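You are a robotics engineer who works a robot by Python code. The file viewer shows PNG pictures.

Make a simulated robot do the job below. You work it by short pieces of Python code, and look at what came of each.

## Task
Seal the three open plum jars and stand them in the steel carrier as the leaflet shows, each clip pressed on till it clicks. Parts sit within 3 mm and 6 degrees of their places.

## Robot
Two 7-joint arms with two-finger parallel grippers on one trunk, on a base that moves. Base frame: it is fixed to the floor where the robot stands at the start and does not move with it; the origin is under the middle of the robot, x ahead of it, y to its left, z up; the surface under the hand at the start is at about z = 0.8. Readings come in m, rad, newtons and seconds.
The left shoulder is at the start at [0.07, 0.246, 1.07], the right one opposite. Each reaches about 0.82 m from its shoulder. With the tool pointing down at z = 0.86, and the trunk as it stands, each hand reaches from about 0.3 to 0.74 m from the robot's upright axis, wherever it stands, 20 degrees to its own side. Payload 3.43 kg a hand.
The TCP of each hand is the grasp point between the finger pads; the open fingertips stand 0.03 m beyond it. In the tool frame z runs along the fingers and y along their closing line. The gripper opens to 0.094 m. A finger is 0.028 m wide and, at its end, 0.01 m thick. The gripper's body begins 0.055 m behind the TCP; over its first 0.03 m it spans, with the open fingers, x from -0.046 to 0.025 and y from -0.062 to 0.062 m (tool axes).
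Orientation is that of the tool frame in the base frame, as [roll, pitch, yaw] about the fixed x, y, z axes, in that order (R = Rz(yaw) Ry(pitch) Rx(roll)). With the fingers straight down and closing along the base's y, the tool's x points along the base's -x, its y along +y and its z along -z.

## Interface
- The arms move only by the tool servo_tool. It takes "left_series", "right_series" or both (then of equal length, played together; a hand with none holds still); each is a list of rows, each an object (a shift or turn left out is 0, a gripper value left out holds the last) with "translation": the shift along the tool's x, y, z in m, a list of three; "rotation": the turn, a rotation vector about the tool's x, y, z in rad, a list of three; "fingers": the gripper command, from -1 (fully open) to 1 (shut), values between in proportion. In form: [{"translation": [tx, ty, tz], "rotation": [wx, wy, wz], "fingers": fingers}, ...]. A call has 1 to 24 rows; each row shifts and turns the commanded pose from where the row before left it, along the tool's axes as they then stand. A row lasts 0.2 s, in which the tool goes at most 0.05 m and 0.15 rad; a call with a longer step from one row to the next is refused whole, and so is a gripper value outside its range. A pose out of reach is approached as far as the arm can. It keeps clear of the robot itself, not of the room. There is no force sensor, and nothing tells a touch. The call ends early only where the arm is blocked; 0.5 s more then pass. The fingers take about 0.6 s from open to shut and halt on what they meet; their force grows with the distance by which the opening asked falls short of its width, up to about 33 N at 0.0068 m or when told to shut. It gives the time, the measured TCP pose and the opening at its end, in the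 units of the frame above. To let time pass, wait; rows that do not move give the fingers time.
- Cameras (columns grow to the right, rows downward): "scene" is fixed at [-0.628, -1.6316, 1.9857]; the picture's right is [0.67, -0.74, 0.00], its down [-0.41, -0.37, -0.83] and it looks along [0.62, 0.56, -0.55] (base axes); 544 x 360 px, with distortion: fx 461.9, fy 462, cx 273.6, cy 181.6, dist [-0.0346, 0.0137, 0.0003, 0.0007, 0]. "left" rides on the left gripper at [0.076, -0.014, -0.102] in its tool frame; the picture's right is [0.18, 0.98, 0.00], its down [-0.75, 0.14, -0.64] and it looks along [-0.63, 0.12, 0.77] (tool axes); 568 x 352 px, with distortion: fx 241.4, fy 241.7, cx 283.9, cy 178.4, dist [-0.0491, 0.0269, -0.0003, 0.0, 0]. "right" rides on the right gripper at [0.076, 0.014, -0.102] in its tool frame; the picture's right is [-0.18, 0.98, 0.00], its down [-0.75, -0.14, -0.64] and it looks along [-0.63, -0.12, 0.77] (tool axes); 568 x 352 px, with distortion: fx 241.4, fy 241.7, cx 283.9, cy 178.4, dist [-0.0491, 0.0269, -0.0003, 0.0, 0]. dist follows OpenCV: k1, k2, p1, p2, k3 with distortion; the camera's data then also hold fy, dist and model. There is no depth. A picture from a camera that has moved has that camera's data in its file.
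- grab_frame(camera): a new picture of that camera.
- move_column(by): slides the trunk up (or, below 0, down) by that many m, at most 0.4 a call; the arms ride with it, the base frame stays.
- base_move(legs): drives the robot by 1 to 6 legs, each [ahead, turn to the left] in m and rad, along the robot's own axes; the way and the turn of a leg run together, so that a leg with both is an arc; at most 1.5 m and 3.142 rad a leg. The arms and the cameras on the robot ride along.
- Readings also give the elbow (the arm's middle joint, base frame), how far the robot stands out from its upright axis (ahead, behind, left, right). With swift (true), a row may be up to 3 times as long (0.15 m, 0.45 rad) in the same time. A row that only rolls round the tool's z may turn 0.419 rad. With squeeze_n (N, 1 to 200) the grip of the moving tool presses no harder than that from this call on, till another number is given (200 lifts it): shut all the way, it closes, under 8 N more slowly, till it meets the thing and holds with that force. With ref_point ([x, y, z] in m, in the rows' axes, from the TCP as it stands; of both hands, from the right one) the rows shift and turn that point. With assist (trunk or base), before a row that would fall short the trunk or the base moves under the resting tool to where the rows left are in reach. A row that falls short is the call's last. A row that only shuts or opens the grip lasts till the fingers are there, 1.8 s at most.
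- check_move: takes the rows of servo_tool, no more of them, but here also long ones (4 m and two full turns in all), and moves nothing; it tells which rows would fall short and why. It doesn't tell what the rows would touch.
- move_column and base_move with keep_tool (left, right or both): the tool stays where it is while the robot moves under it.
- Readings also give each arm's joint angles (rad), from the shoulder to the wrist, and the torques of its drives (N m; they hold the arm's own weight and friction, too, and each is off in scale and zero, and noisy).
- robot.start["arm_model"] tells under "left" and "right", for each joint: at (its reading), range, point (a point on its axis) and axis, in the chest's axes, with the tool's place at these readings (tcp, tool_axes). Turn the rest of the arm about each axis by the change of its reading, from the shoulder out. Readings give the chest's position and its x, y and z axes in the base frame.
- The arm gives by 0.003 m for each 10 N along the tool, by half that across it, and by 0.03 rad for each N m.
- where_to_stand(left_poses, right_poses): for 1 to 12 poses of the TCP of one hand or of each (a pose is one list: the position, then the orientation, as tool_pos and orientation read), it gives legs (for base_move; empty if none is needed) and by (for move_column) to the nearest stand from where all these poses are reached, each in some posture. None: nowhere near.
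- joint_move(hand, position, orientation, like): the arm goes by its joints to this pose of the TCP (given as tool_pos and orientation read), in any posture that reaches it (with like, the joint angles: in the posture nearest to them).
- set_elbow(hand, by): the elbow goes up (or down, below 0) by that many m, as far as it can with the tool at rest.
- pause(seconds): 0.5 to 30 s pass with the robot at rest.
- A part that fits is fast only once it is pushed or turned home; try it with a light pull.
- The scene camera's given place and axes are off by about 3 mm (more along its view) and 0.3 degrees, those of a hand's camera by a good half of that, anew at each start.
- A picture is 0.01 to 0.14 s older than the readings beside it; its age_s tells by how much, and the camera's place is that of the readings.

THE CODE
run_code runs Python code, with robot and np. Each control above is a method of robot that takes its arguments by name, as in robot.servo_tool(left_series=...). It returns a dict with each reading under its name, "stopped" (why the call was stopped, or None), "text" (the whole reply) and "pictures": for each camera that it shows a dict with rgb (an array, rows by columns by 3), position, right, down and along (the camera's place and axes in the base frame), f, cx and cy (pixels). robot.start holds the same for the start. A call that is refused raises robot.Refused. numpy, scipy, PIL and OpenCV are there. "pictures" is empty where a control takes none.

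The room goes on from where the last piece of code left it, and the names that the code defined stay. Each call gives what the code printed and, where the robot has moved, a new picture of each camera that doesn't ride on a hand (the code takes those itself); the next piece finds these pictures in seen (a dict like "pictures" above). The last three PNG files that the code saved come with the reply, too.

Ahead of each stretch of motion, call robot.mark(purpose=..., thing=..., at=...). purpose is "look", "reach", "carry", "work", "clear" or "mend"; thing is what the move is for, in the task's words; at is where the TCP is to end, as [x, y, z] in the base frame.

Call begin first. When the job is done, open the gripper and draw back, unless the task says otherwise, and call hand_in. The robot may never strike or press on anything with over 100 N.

Request:
begin()

```text
The code runs in /workdir/runs/start0.
time_s: 0.0
left_tool_pos: [0.6019, 0.0624, 1.0802]
left_orientation: [3.141, 0.0, -3.141]
left_opening: 0.094
left_joint angles: [2.349, -0.141, 0.44, 0.826, 0.377, -1.866, 1.011]
left_joint torques: [22.68, 2.83, -0.17, -10.04, -0.04, 0.04, -0.06]
left_elbow: [0.2953, 0.1931, 1.2482]
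right_tool_pos: [0.4138, -0.3887, 1.1347]
right_orientation: [3.141, -0.001, -3.141]
right_opening: 0.0942
right_joint angles: [2.96, -0.257, -0.639, 1.726, 0.84, -1.712, -0.141]
right_joint torques: [6.27, -1.9, -1.24, -5.41, 0.0, -0.06, -0.06]
right_elbow: [0.1454, -0.1918, 1.3477]
trunk travel left (down, up): [-0.65, 0.19]
robot x, y, heading: [0.0004, -0.0022, -0.002]
stands out: [0.66, 0.272, 0.309, 0.451]
chest position: [-0.001, 0.0006, 1.07]
chest axes: [[1.0, 0.0, -0.0001], [0.0, 1.0, 0.0001], [0.0001, -0.0001, 1.0]]
at 0 s; pictures: scene
```

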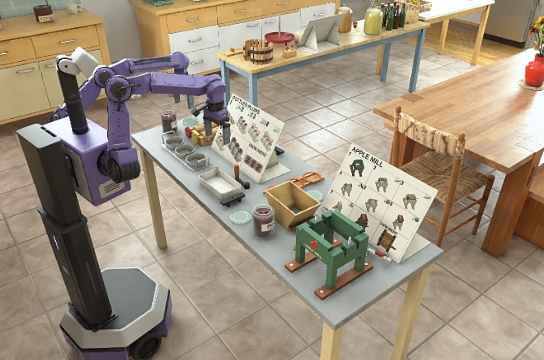

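```python
from PIL import Image
import cv2
print(robot.start.keys())
for c in ['scene','left','right']:
    r=robot.grab_frame(camera=c)
    p=r['pictures'][c]
    print(c,{k:v for k,v in p.items() if k!='rgb'})
    im=Image.fromarray(p['rgb']); im=im.resize((im.width*3,im.height*3),Image.LANCZOS); im.save(f'{c}0.png')
print(robot.start['arm_model'])
print(r['text'])
```

```text
dict_keys(['stopped', 'text', 'time_s', 'left_tool_pos', 'left_orientation', 'left_opening', 'left_joint angles', 'left_joint torques', 'left_elbow', 'right_tool_pos', 'right_orientation', 'right_opening', 'right_joint angles', 'right_joint torques', 'right_elbow', 'trunk travel left (down, up)', 'robot x, y, heading', 'stands out', 'chest position', 'chest axes', 'pictures', 'arm_model'])
scene {'position': array([-0.628 , -1.6316,  1.9857]), 'right': array([ 0.6719, -0.7406,  0.    ]), 'down': array([-0.4108, -0.3727, -0.8321]), 'along': array([ 0.6163,  0.5591, -0.5547]), 'f': 461.9, 'cx': 273.6, 'cy': 181.6, 'fy': 462.0, 'dist': array([-0.0346,  0.0137,  0.0003,  0.0007,  0.    ]), 'model': 'radial', 'age_s': 0.09}
left {'position': array([0.5244, 0.0494, 1.1816]), 'right': array([-1.850e-01,  9.828e-01, -8.000e-04]), 'down': array([0.7524, 0.1422, 0.6433]), 'along': array([ 0.6323,  0.1184, -0.7656]), 'f': 241.4, 'cx': 283.9, 'cy': 178.4, 'fy': 241.7, 'dist': array([-0.0491,  0.0269, -0.0003,  0.    ,  0.    ]), 'model': 'radial', 'age_s': 0.041}
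right {'position': array([ 0.3384, -0.3741,  1.236 ]), 'right': array([ 0.183 ,  0.9832, -0.0018]), 'down': array([ 0.7538, -0.1391,  0.6422]), 'along': array([ 0.631 , -0.1188, -0.7666]), 'f': 241.4, 'cx': 283.9, 'cy': 178.4, 'fy': 241.7, 'dist': array([-0.0491,  0.0269, -0.0003,  0.    ,  0.    ]), 'model': 'radial', 'age_s': 0.03}
{'left': {'at': [2.35009, -0.14067, 0.44017, 0.82467, 0.37786, -1.86628, 1.01124], 'range': [[-1.15192, 2.96706], [-0.40143, 2.56563], [-2.56563, 2.56563], [0.03491, 2.51327], [-2.86234, 2.86234], [-2.86234, 2.86234], [-3.00197, 3.00197]], 'point': [[0.0698, 0.1772, 0.0001], [0.0698, 0.2464, 0.0001], [0.131, 0.2342, 0.0605], [0.2914, 0.1933, 0.1812], [0.3926, 0.1554, 0.2068], [0.6004, 0.0632, 0.1998], [0.6004, 0.0632, 0.1448]], 'axis': [[0.0, -1.0, 0.0001], [-0.7028, 0.0001, 0.7114], [-0.7043, 0.1402, -0.6959], [0.3897, 0.8957, -0.214], [-0.9138, 0.405, 0.0311], [-0.7341, -0.4597, 0.4997], [-0.0008, 0.0001, 1.0]], 'slides': [False, False, False, False, False, False, False], 'tcp': [0.6005, 0.0632, 0.0098], 'tool_axes': [[-1.0, -0.0002, -0.0008], [-0.0002, 1.0, -0.0001], [0.0008, -0.0001, -1.0]]}, 'right': {'at': [2.96008, -0.25569, -0.63897, 1.72683, 0.83898, -1.71164, -0.14102], 'range': [[-1.15192, 2.96706], [-0.40143, 2.56563], [-2.56563, 2.56563], [0.03491, 2.51327], [-2.86234, 2.86234], [-2.86234, 2.86234], [-3.00197, 3.00197]], 'point': [[0.0698, -0.177, 0.0001], [0.0698, -0.2462, 0.0001], [0.085, -0.2242, 0.0828], [0.1446, -0.19, 0.2757], [0.2369, -0.2505, 0.2882], [0.4143, -0.3891, 0.2554], [0.4143, -0.3891, 0.2004]], 'axis': [[0.0, -1.0, 0.0001], [0.9836, 0.0, -0.1804], [0.1745, 0.2531, 0.9516], [0.55, 0.7766, -0.3074], [0.7797, -0.6093, -0.1443], [-0.1211, -0.8574, -0.5002], [0.0008, -0.0001, -1.0]], 'slides': [False, False, False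, False, False, False, False], 'tcp': [0.4144, -0.3891, 0.0654], 'tool_axes': [[-1.0, -0.0003, -0.0008], [-0.0003, 1.0, -0.0001], [0.0008, -0.0001, -1.0]]}}
taken
at 0 s; pictures: scene0.png, left0.png, right0.png
```

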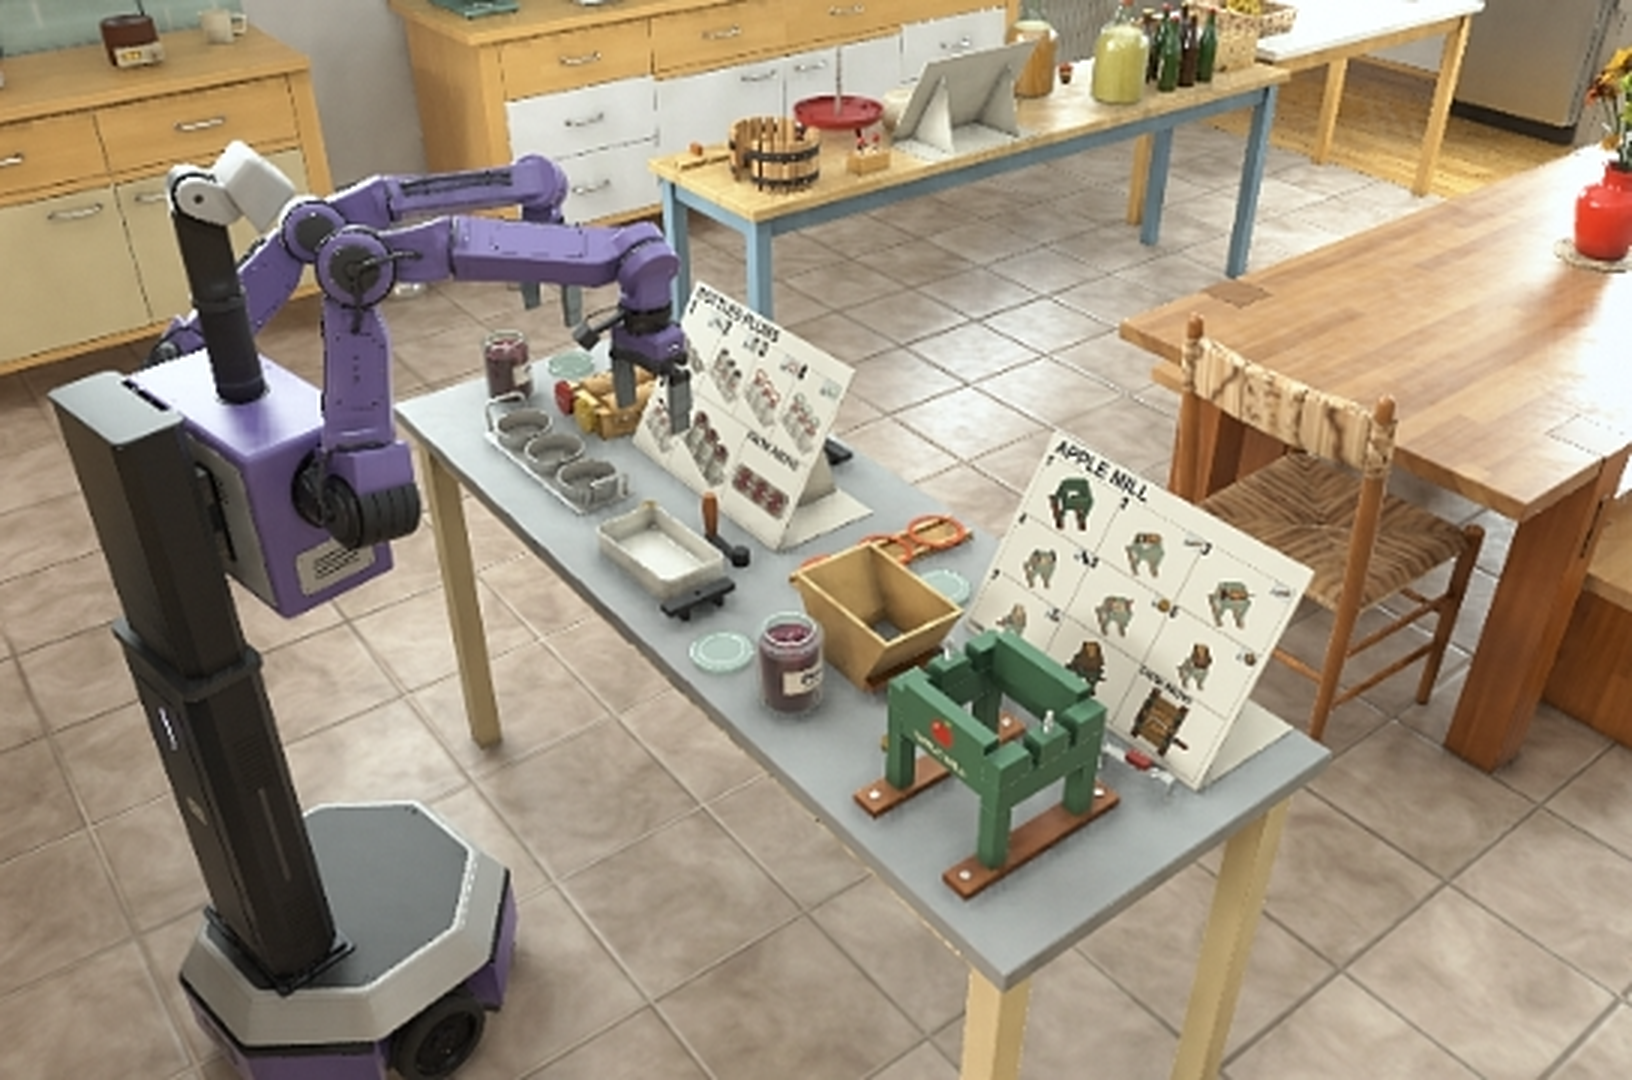

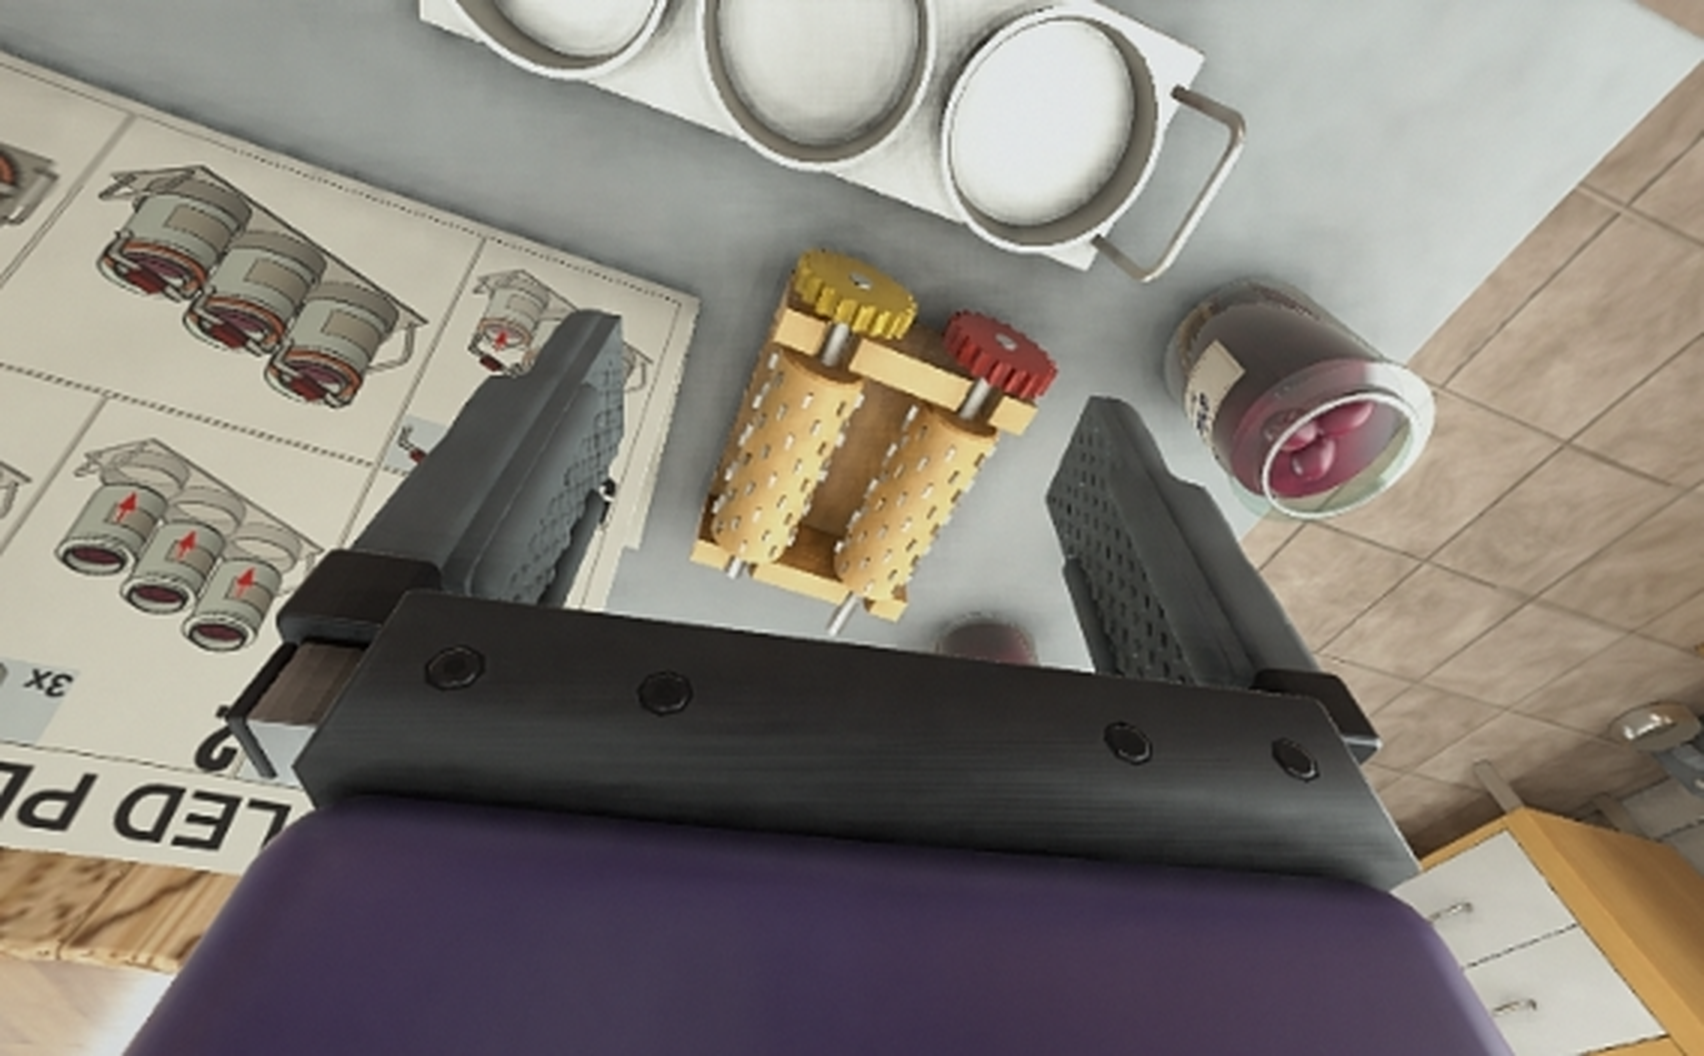

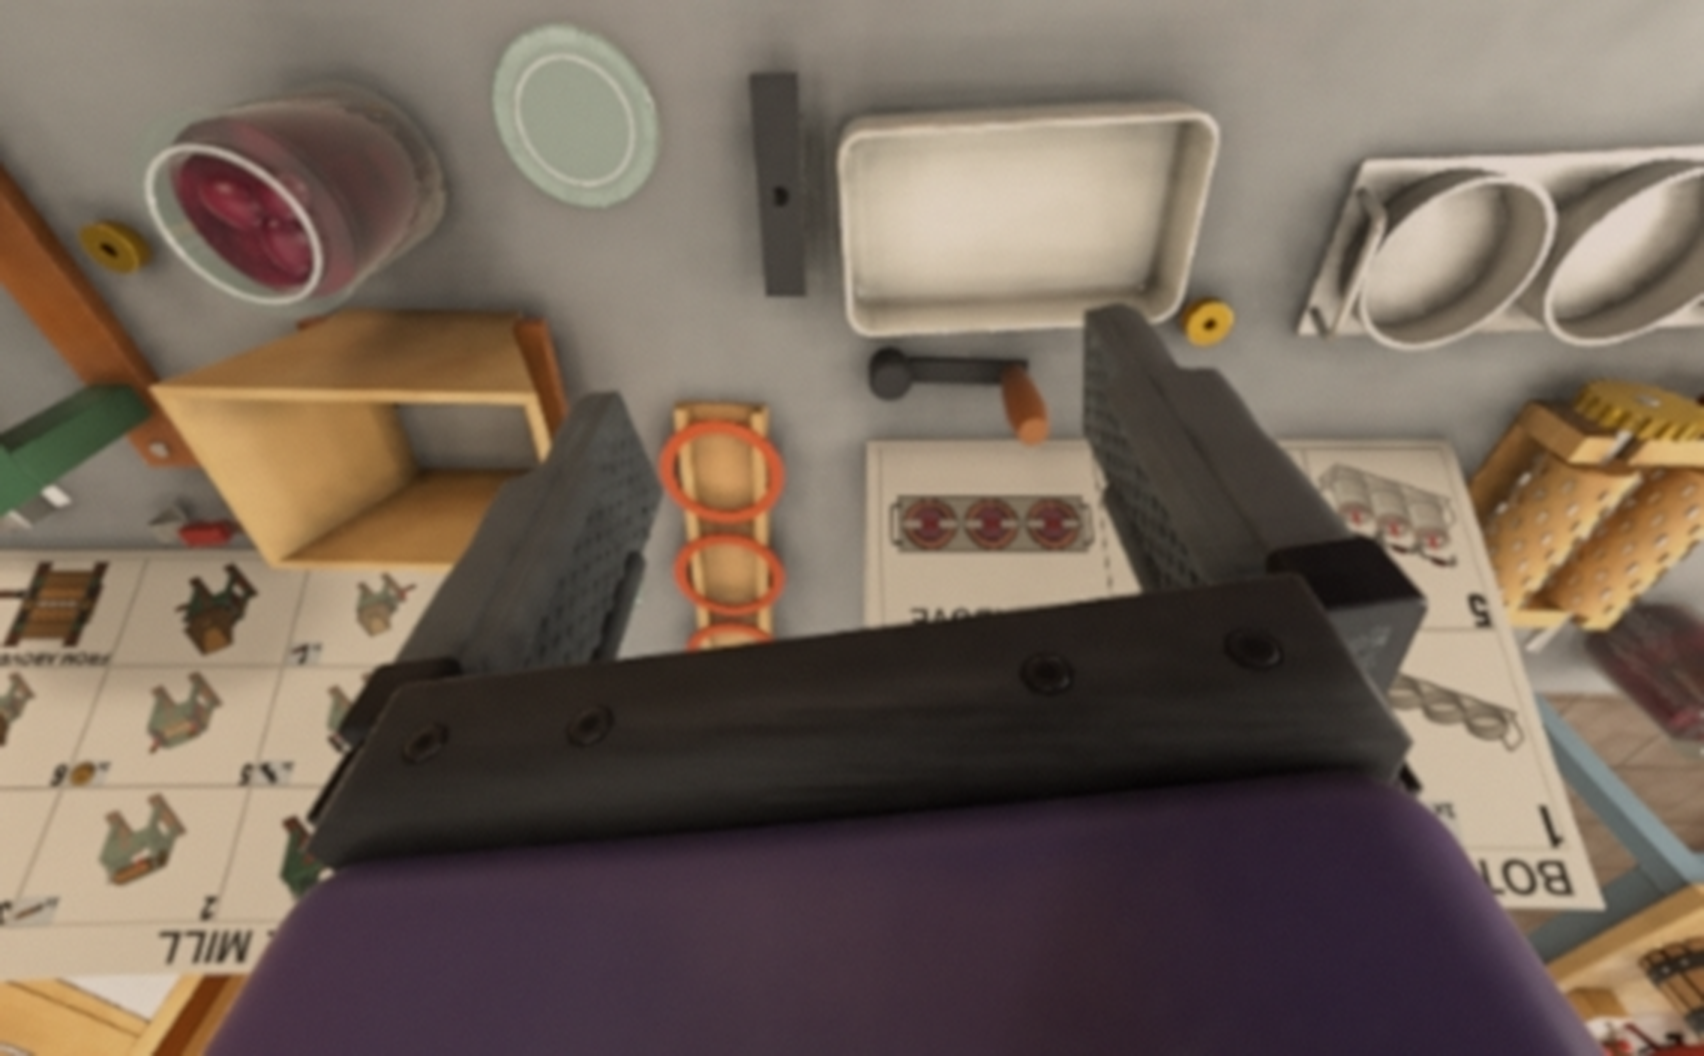

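```python
P={c:robot.grab_frame(camera=c)['pictures'][c] for c in ['scene','left','right']}
def crop(p,x0,y0,x1,y1,s,name,rot=0):
    rgb=p['rgb'] if isinstance(p,dict) else p
    im=Image.fromarray(rgb).crop((x0,y0,x1,y1)).resize((int((x1-x0)*s),int((y1-y0)*s)),Image.BICUBIC)
    if rot: im=im.rotate(rot,expand=True)
    im.save(name)
crop(P['scene'],140,80,340,200,8,'a.png')
crop(P['left'],0,0,250,300,5,'b.png',180)
crop(P['right'],260,120,568,320,5,'c.png',180)
```

```text
at 0 s; pictures: a.png, b.png, c.png
```

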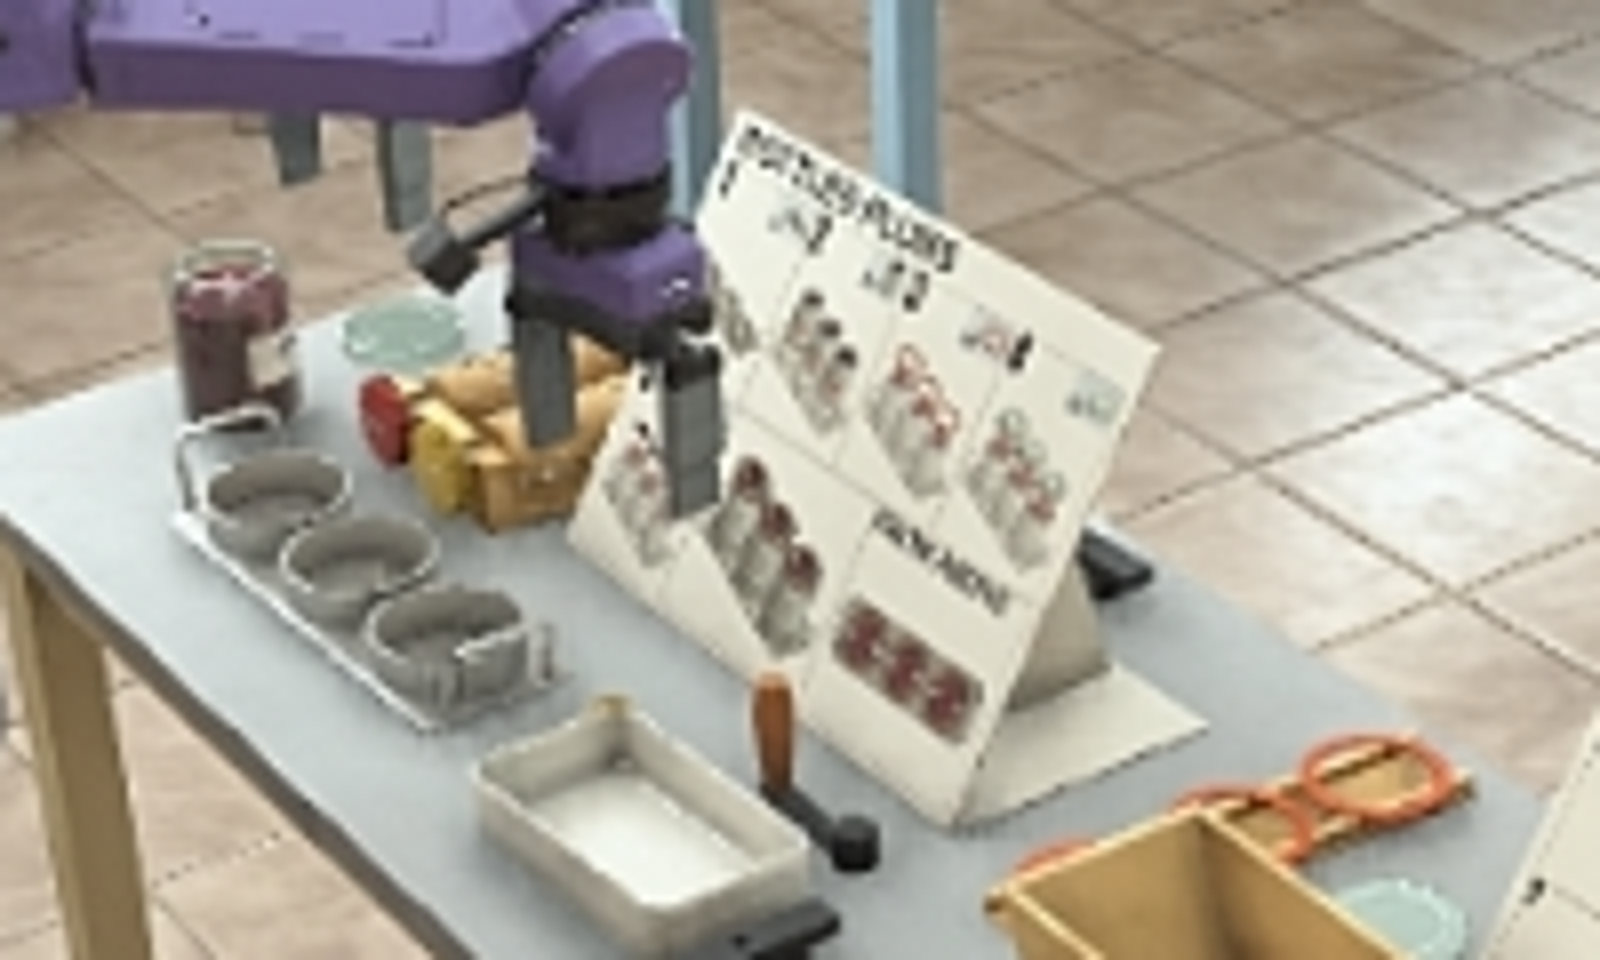

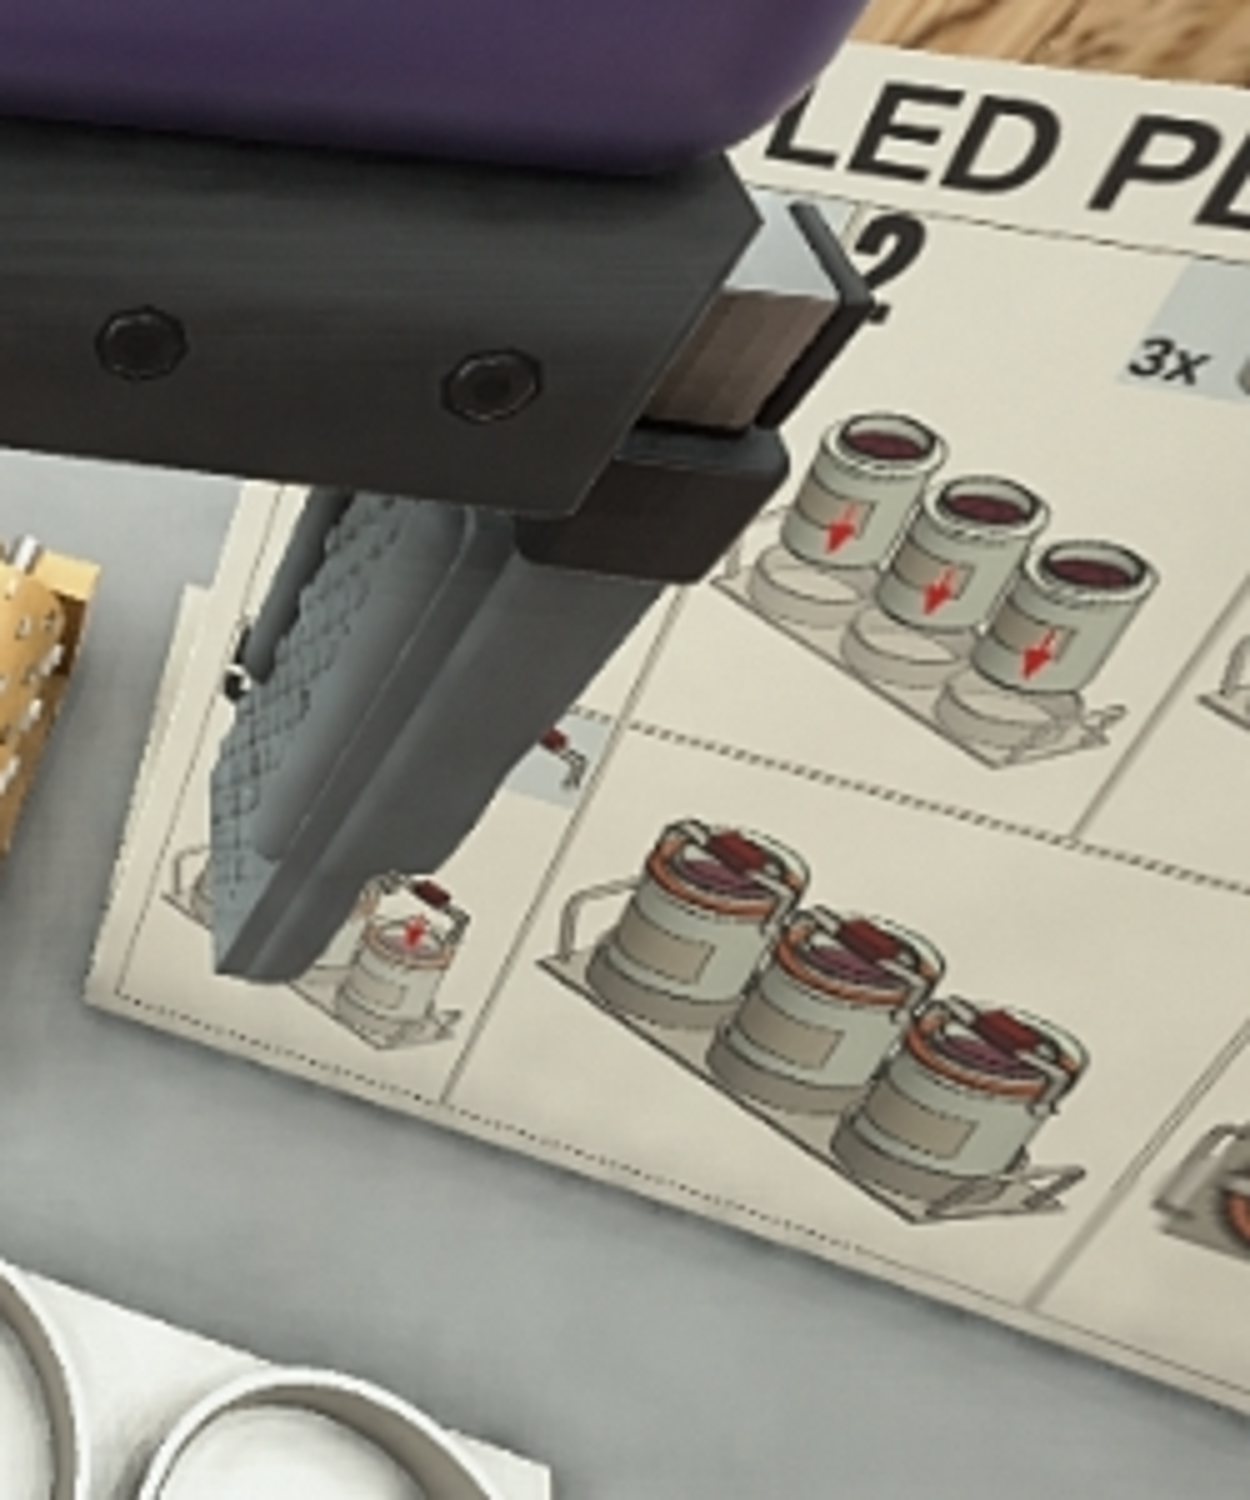

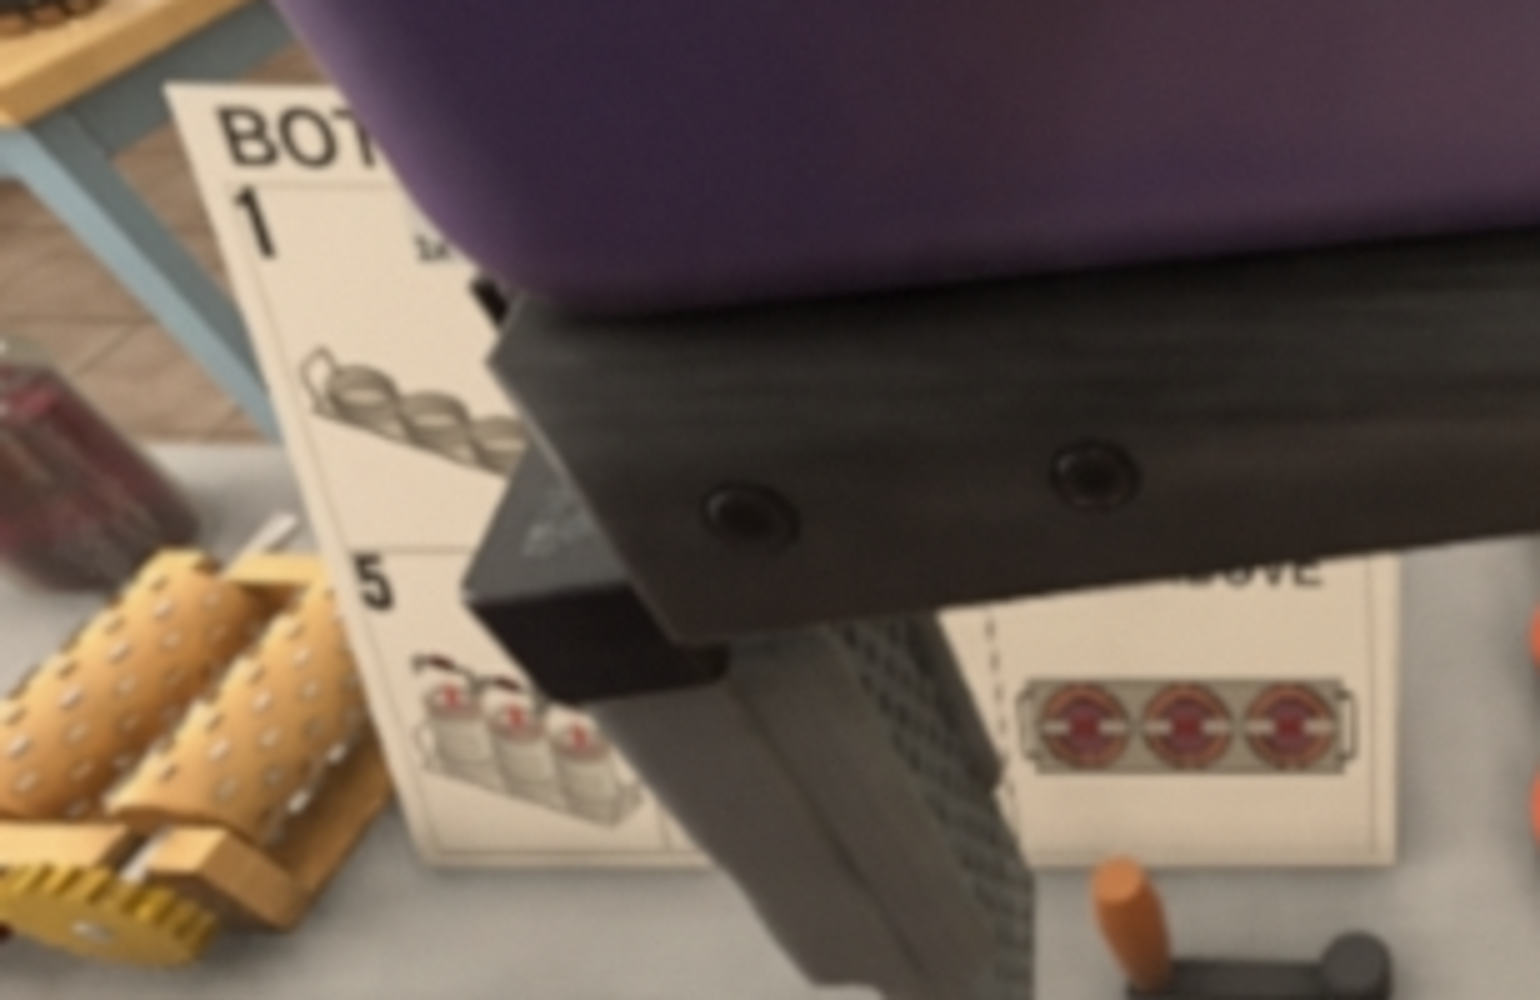

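```python
from scipy.spatial.transform import Rotation as Rot
def K(p): return np.array([[p['f'],0,p['cx']],[0,p['fy'],p['cy']],[0,0,1.]])
def Rc(p):
    M=np.array([p['right'],p['down'],p['along']]).T
    U,S,Vt=np.linalg.svd(M); return U@Vt
def ray(p,uv):
    uv=np.array(uv,float).reshape(-1,1,2)
    n=cv2.undistortPoints(uv,K(p),np.array(p['dist'])).reshape(-1,2)
    d=np.c_[n,np.ones(len(n))]@Rc(p).T
    return d/np.linalg.norm(d,axis=1,keepdims=True)
def onz(p,uv,z):
    d=ray(p,uv); o=np.array(p['position'])
    t=(z-o[2])/d[:,2]
    r=o+d*t[:,None]
    return r[0] if len(r)==1 else r
def proj(p,X):
    X=np.array(X,float).reshape(-1,3)
    Xc=(X-np.array(p['position']))@Rc(p)
    uv,_=cv2.projectPoints(Xc,np.zeros(3),np.zeros(3),K(p),np.array(p['dist']))
    uv=uv.reshape(-1,2); uv[Xc[:,2]<=0.001]=-1e4
    return uv[0] if len(uv)==1 else uv
def tri(obs):
    A=np.zeros((3,3));b=np.zeros(3)
    for p,uv in obs:
        d=ray(p,uv)[0];M=np.eye(3)-np.outer(d,d);A+=M;b+=M@np.array(p['position'])
    X=np.linalg.solve(A,b)
    return X,[np.round(proj(p,X)-np.array(uv),1) for p,uv in obs]
def ortho(p,x0,x1,y0,y1,z,res=0.001):
    # top view: up = +x, left = +y
    xs=np.arange(x1,x0,-res); ys=np.arange(y1,y0,-res)
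    Y,X=np.meshgrid(ys,xs)
    uv=proj(p,np.c_[X.ravel(),Y.ravel(),np.full(X.size,z)]).reshape(X.shape+(2,)).astype(np.float32)
    return cv2.remap(p['rgb'],uv[...,0],uv[...,1],cv2.INTER_CUBIC)
def grid(im,x0,x1,y0,y1,res,step=0.1):
    im=im.copy()
    for x in np.arange(np.ceil(x0/step)*step,x1,step):
        r=int(round((x1-x)/res)); cv2.line(im,(0,r),(im.shape[1],r),(0,0,255),1); cv2.putText(im,f'{x:.2f}',(2,r-2),0,0.45,(255,0,0),1)
    for y in np.arange(np.ceil(y0/step)*step,y1,step):
        c=int(round((y1-y)/res)); cv2.line(im,(c,0),(c,im.shape[0]),(0,0,255),1); cv2.putText(im,f'{y:.2f}',(c+2,12),0,0.45,(255,0,0),1)
    return im
P0=P
im=ortho(P['scene'],0.2,1.1,-1.3,0.6,0.8,0.001)
Image.fromarray(grid(im,0.2,1.1,-1.3,0.6,0.001)).save('a.png')
crop(P['scene'],220,140,460,310,7,'b.png')
im=ortho(P['right'],0.2,1.1,-1.3,0.6,0.8,0.001)
Image.fromarray(grid(im,0.2,1.1,-1.3,0.6,0.001)).save('c.png')
```

```text
at 0 s; pictures: a.png, b.png, c.png
```

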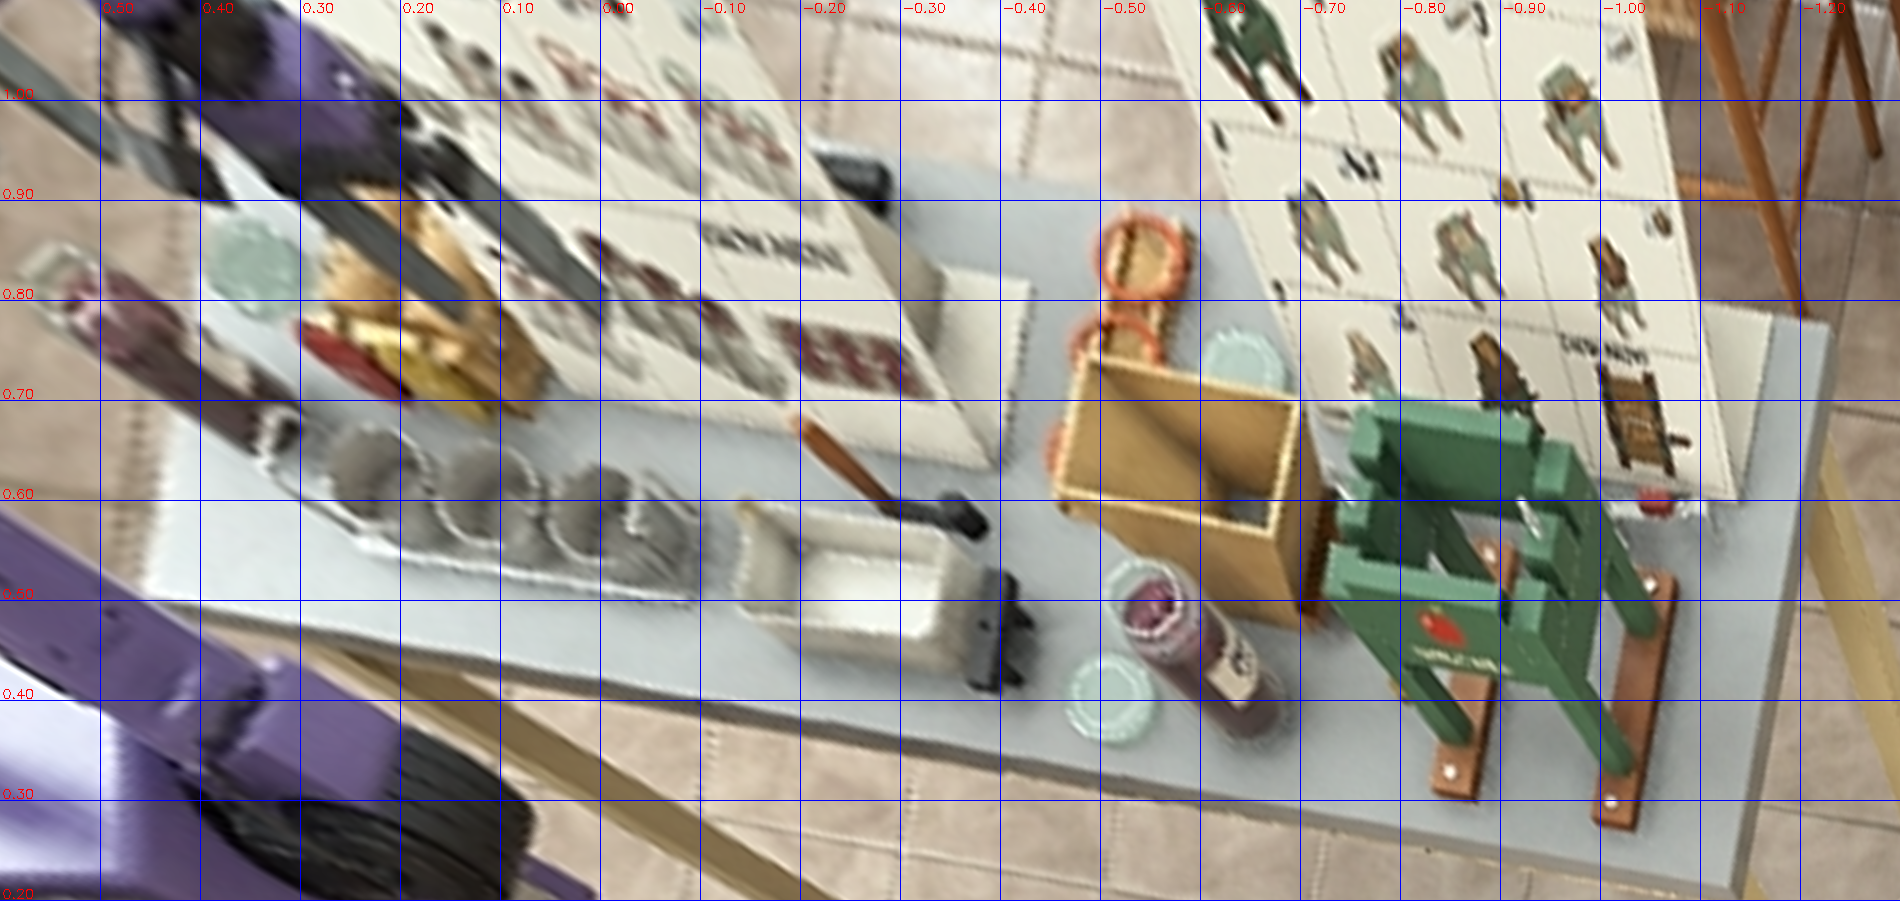

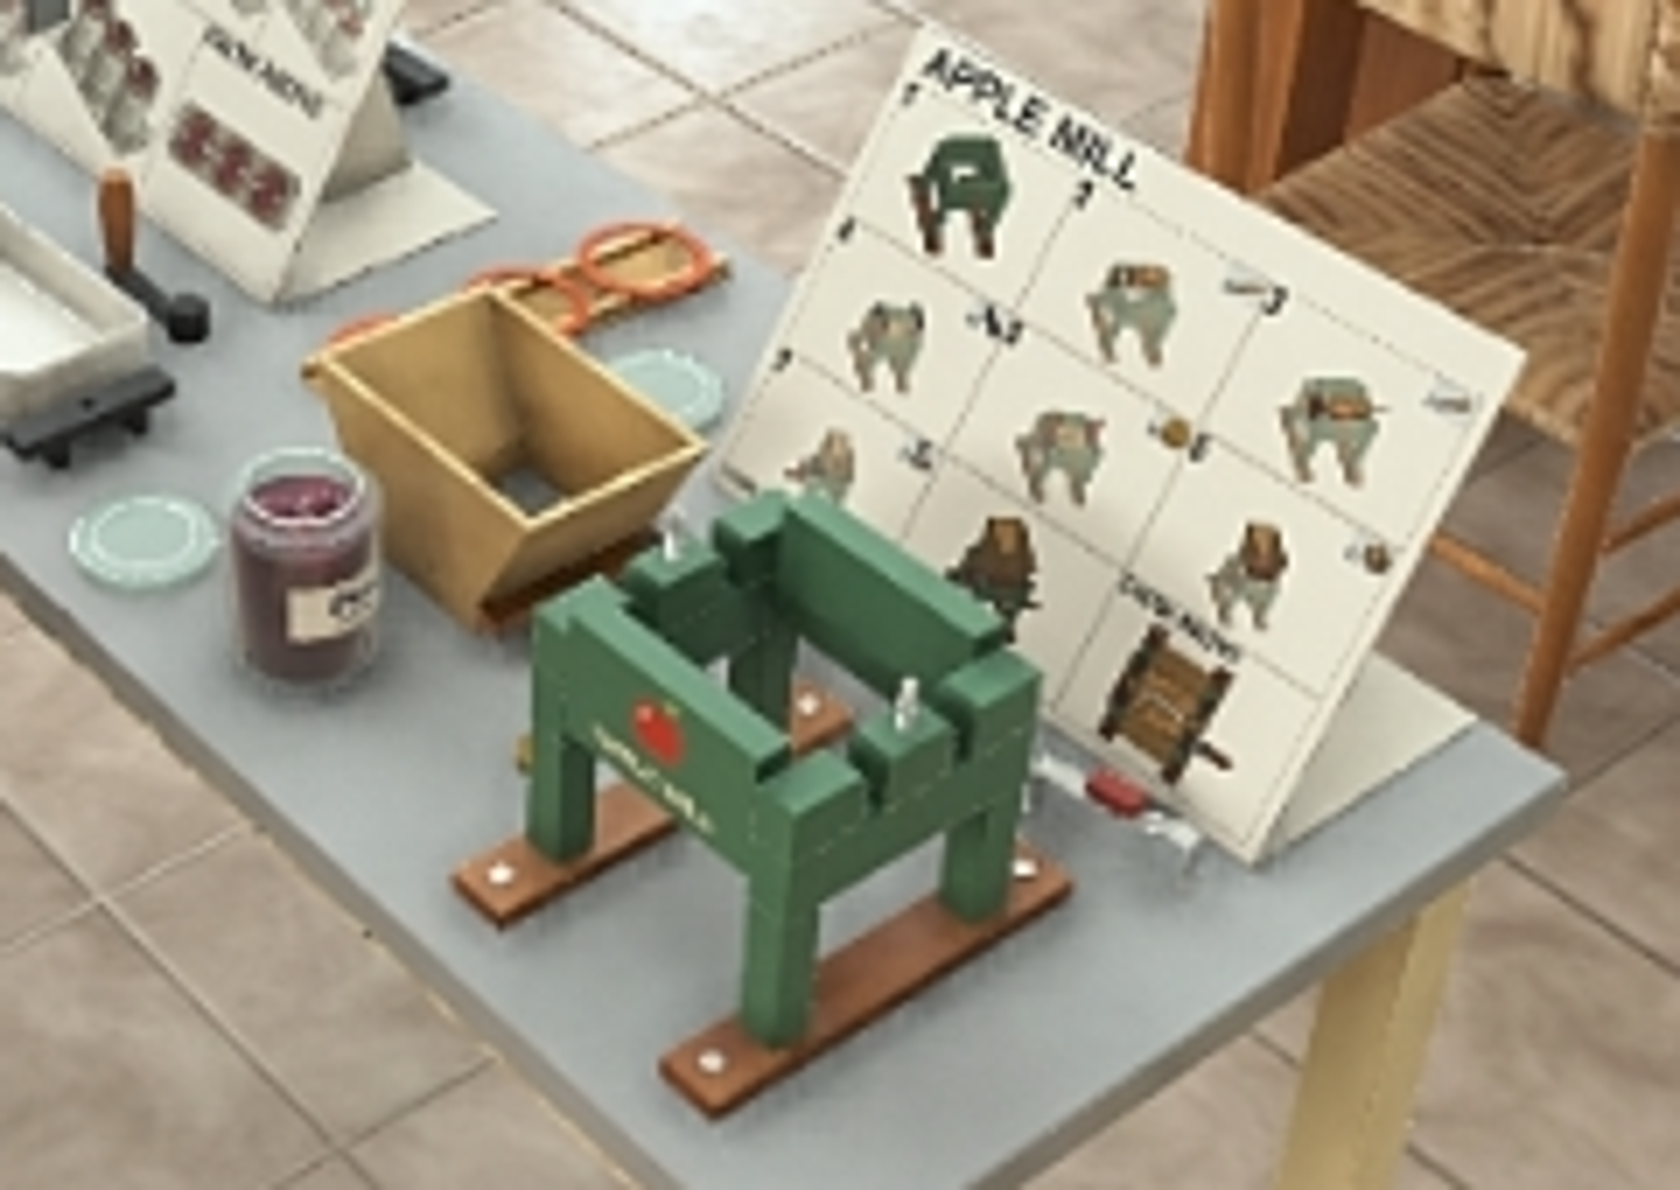

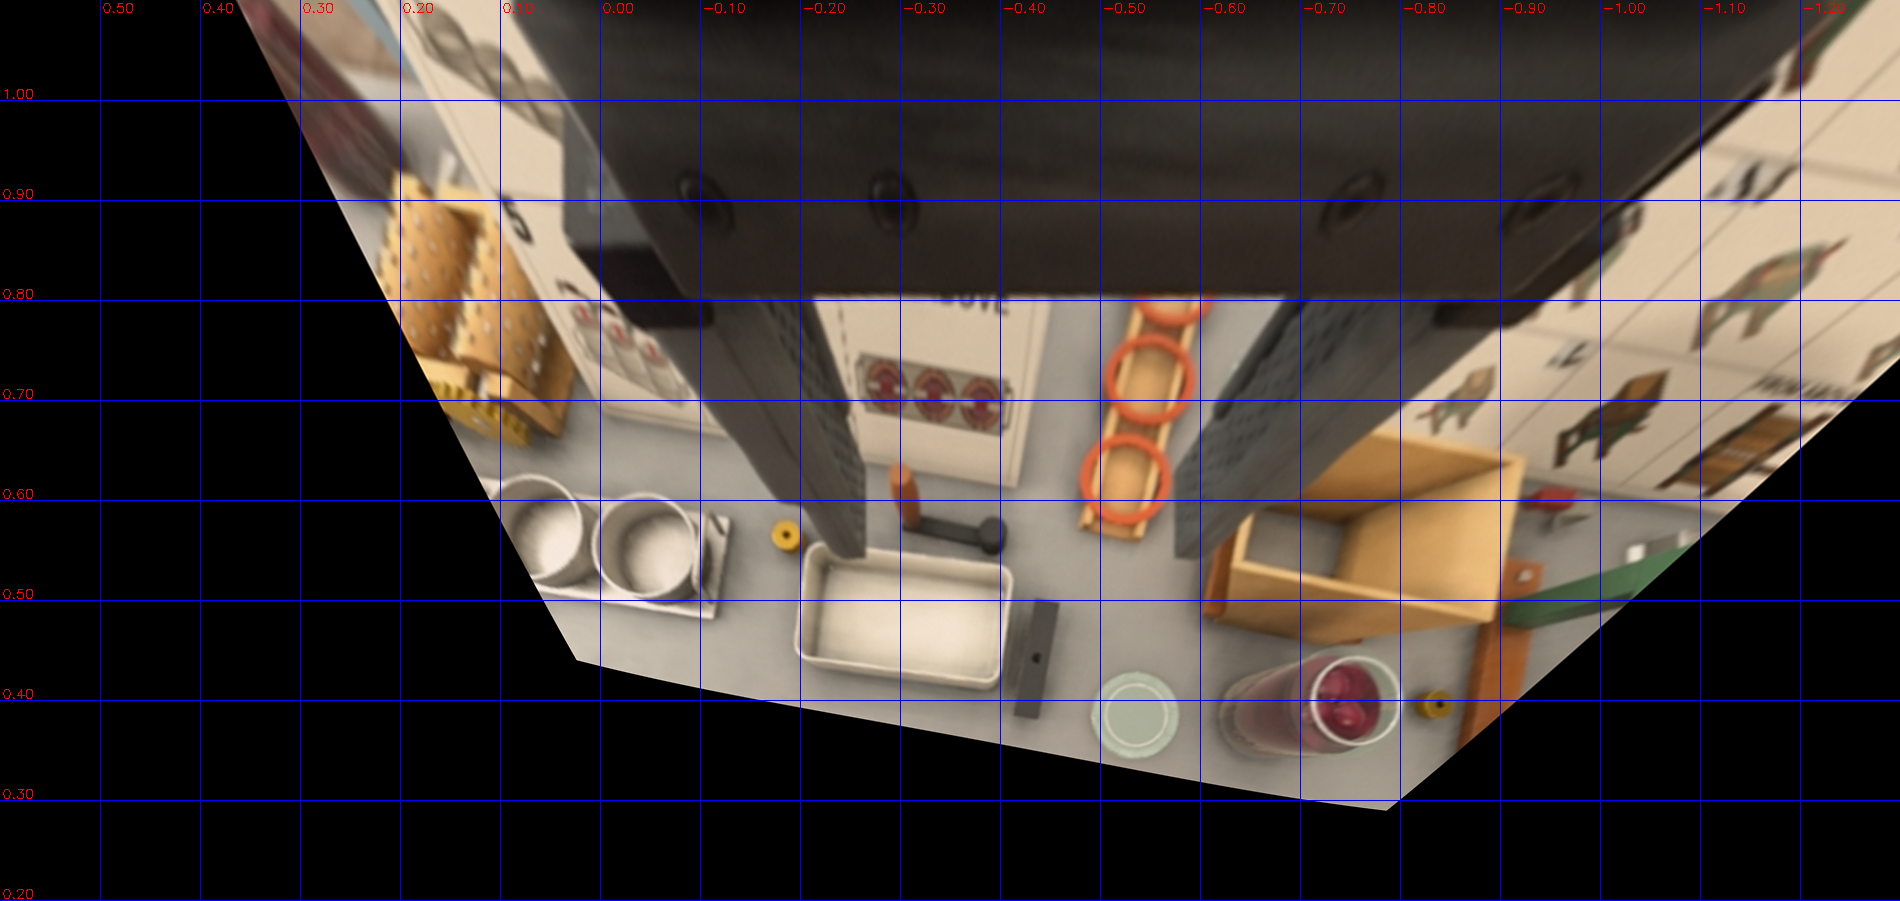

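```python
S,L,R_=P0['scene'],P0['left'],P0['right']
def s3(u,v): return ((u+0.5)/3-0.5,(v+0.5)/3-0.5)
print('leaflet corner R',tri([(S,s3(779,550)),(R_,s3(867,442))]))
print('leaflet corner L',tri([(S,s3(632,442)),(R_,s3(1449,441)),(L,s3(698,298))]))
print('leaflet top L',tri([(S,s3(698,281)),(R_,s3(1603,909))]))
print('lid front',tri([(S,s3(721,652)),(R_,s3(576,118))]))
print('carrier near right corner',tri([(S,s3(578,514)),(R_,s3(1366,160))]))
print('carrier near left corner',tri([(S,s3(485,436)),(L,s3(1203,55))]))
print('carrier far right corner',tri([(S,s3(632,497)),(R_,s3(1300,332)),(L,s3(420,20))]))
print('jarR rim',tri([(S,s3(790,626)),(R_,s3(236,225))]))
print('jarL rim',tri([(S,s3(506,338)),(L,s3(1342,452))]))
print('ring R sock',tri([(S,s3(587,473)),(R_,s3(1457,260))]))
print('ring M sock',tri([(S,s3(554,447)),(R_,s3(1655,255)),(L,s3(818,42))]))
print('ring L sock',tri([(S,s3(523,421)),(L,s3(1052,128))]))
print('ring2',tri([(S,s3(886,549)),(R_,s3(730,575))]))
crop(R_,0,120,130,220,12,'a.png',180)
crop(S,340,230,410,280,20,'b.png')
crop(L,300,60,520,240,7,'c.png',180)
```

```text
leaflet corner R (array([ 0.60887406, -0.41618794,  0.81832407]), [array([-1. ,  0.9]), array([-0.5,  2.9])])
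leaflet corner L (array([ 0.6829693 , -0.00527116,  0.81468513]), [array([0.2, 1.4]), array([4. , 2.1]), array([-1.4, -0.4])])
leaflet top L (array([ 0.84688611, -0.01733359,  1.06131146]), [array([0.7, 1.3]), array([5.9, 3.5])])
lid front (array([ 0.38236175, -0.52811514,  0.81824538]), [array([-0.3,  0.1]), array([-0.1,  0.8])])
carrier near right corner (array([ 0.46973944, -0.12656602,  0.82900615]), [array([0.7, 0. ]), array([ 2.1, -2. ])])
carrier near left corner (array([0.53228627, 0.20435292, 0.81826085]), [array([0.4, 0.1]), array([ 1.7, -1.1])])
carrier far right corner (array([ 0.57998904, -0.12715298,  0.80809425]), [array([0.9, 0.4]), array([2.2, 1.2]), array([-0.1, -4. ])])
jarR rim (array([ 0.38504385, -0.65257398,  0.92124587]), [array([-1. ,  0.7]), array([-0.1,  3.9])])
jarL rim (array([0.64065205, 0.266278  , 0.94656731]), [array([-0., -0.]), array([-0.1,  0. ])])
ring R sock (array([ 0.51446147, -0.09666983,  0.87193288]), [array([0.2, 0. ]), array([ 0.5, -0.4])])
ring M sock (array([0.55525376, 0.04046618, 0.84098588]), [array([0.4, 1.5]), array([5.6, 3.4]), array([-0.5, -3. ])])
ring L sock (array([0.56718076, 0.13861992, 0.85787814]), [array([ 0.1, -0. ]), array([ 0.2, -0.2])])
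ring2 (array([ 0.70894615, -0.54232721,  0.8243665 ]), [array([-1. ,  1.4]), array([-0.1,  3.3])])
at 0 s; pictures: a.png, b.png, c.png
```

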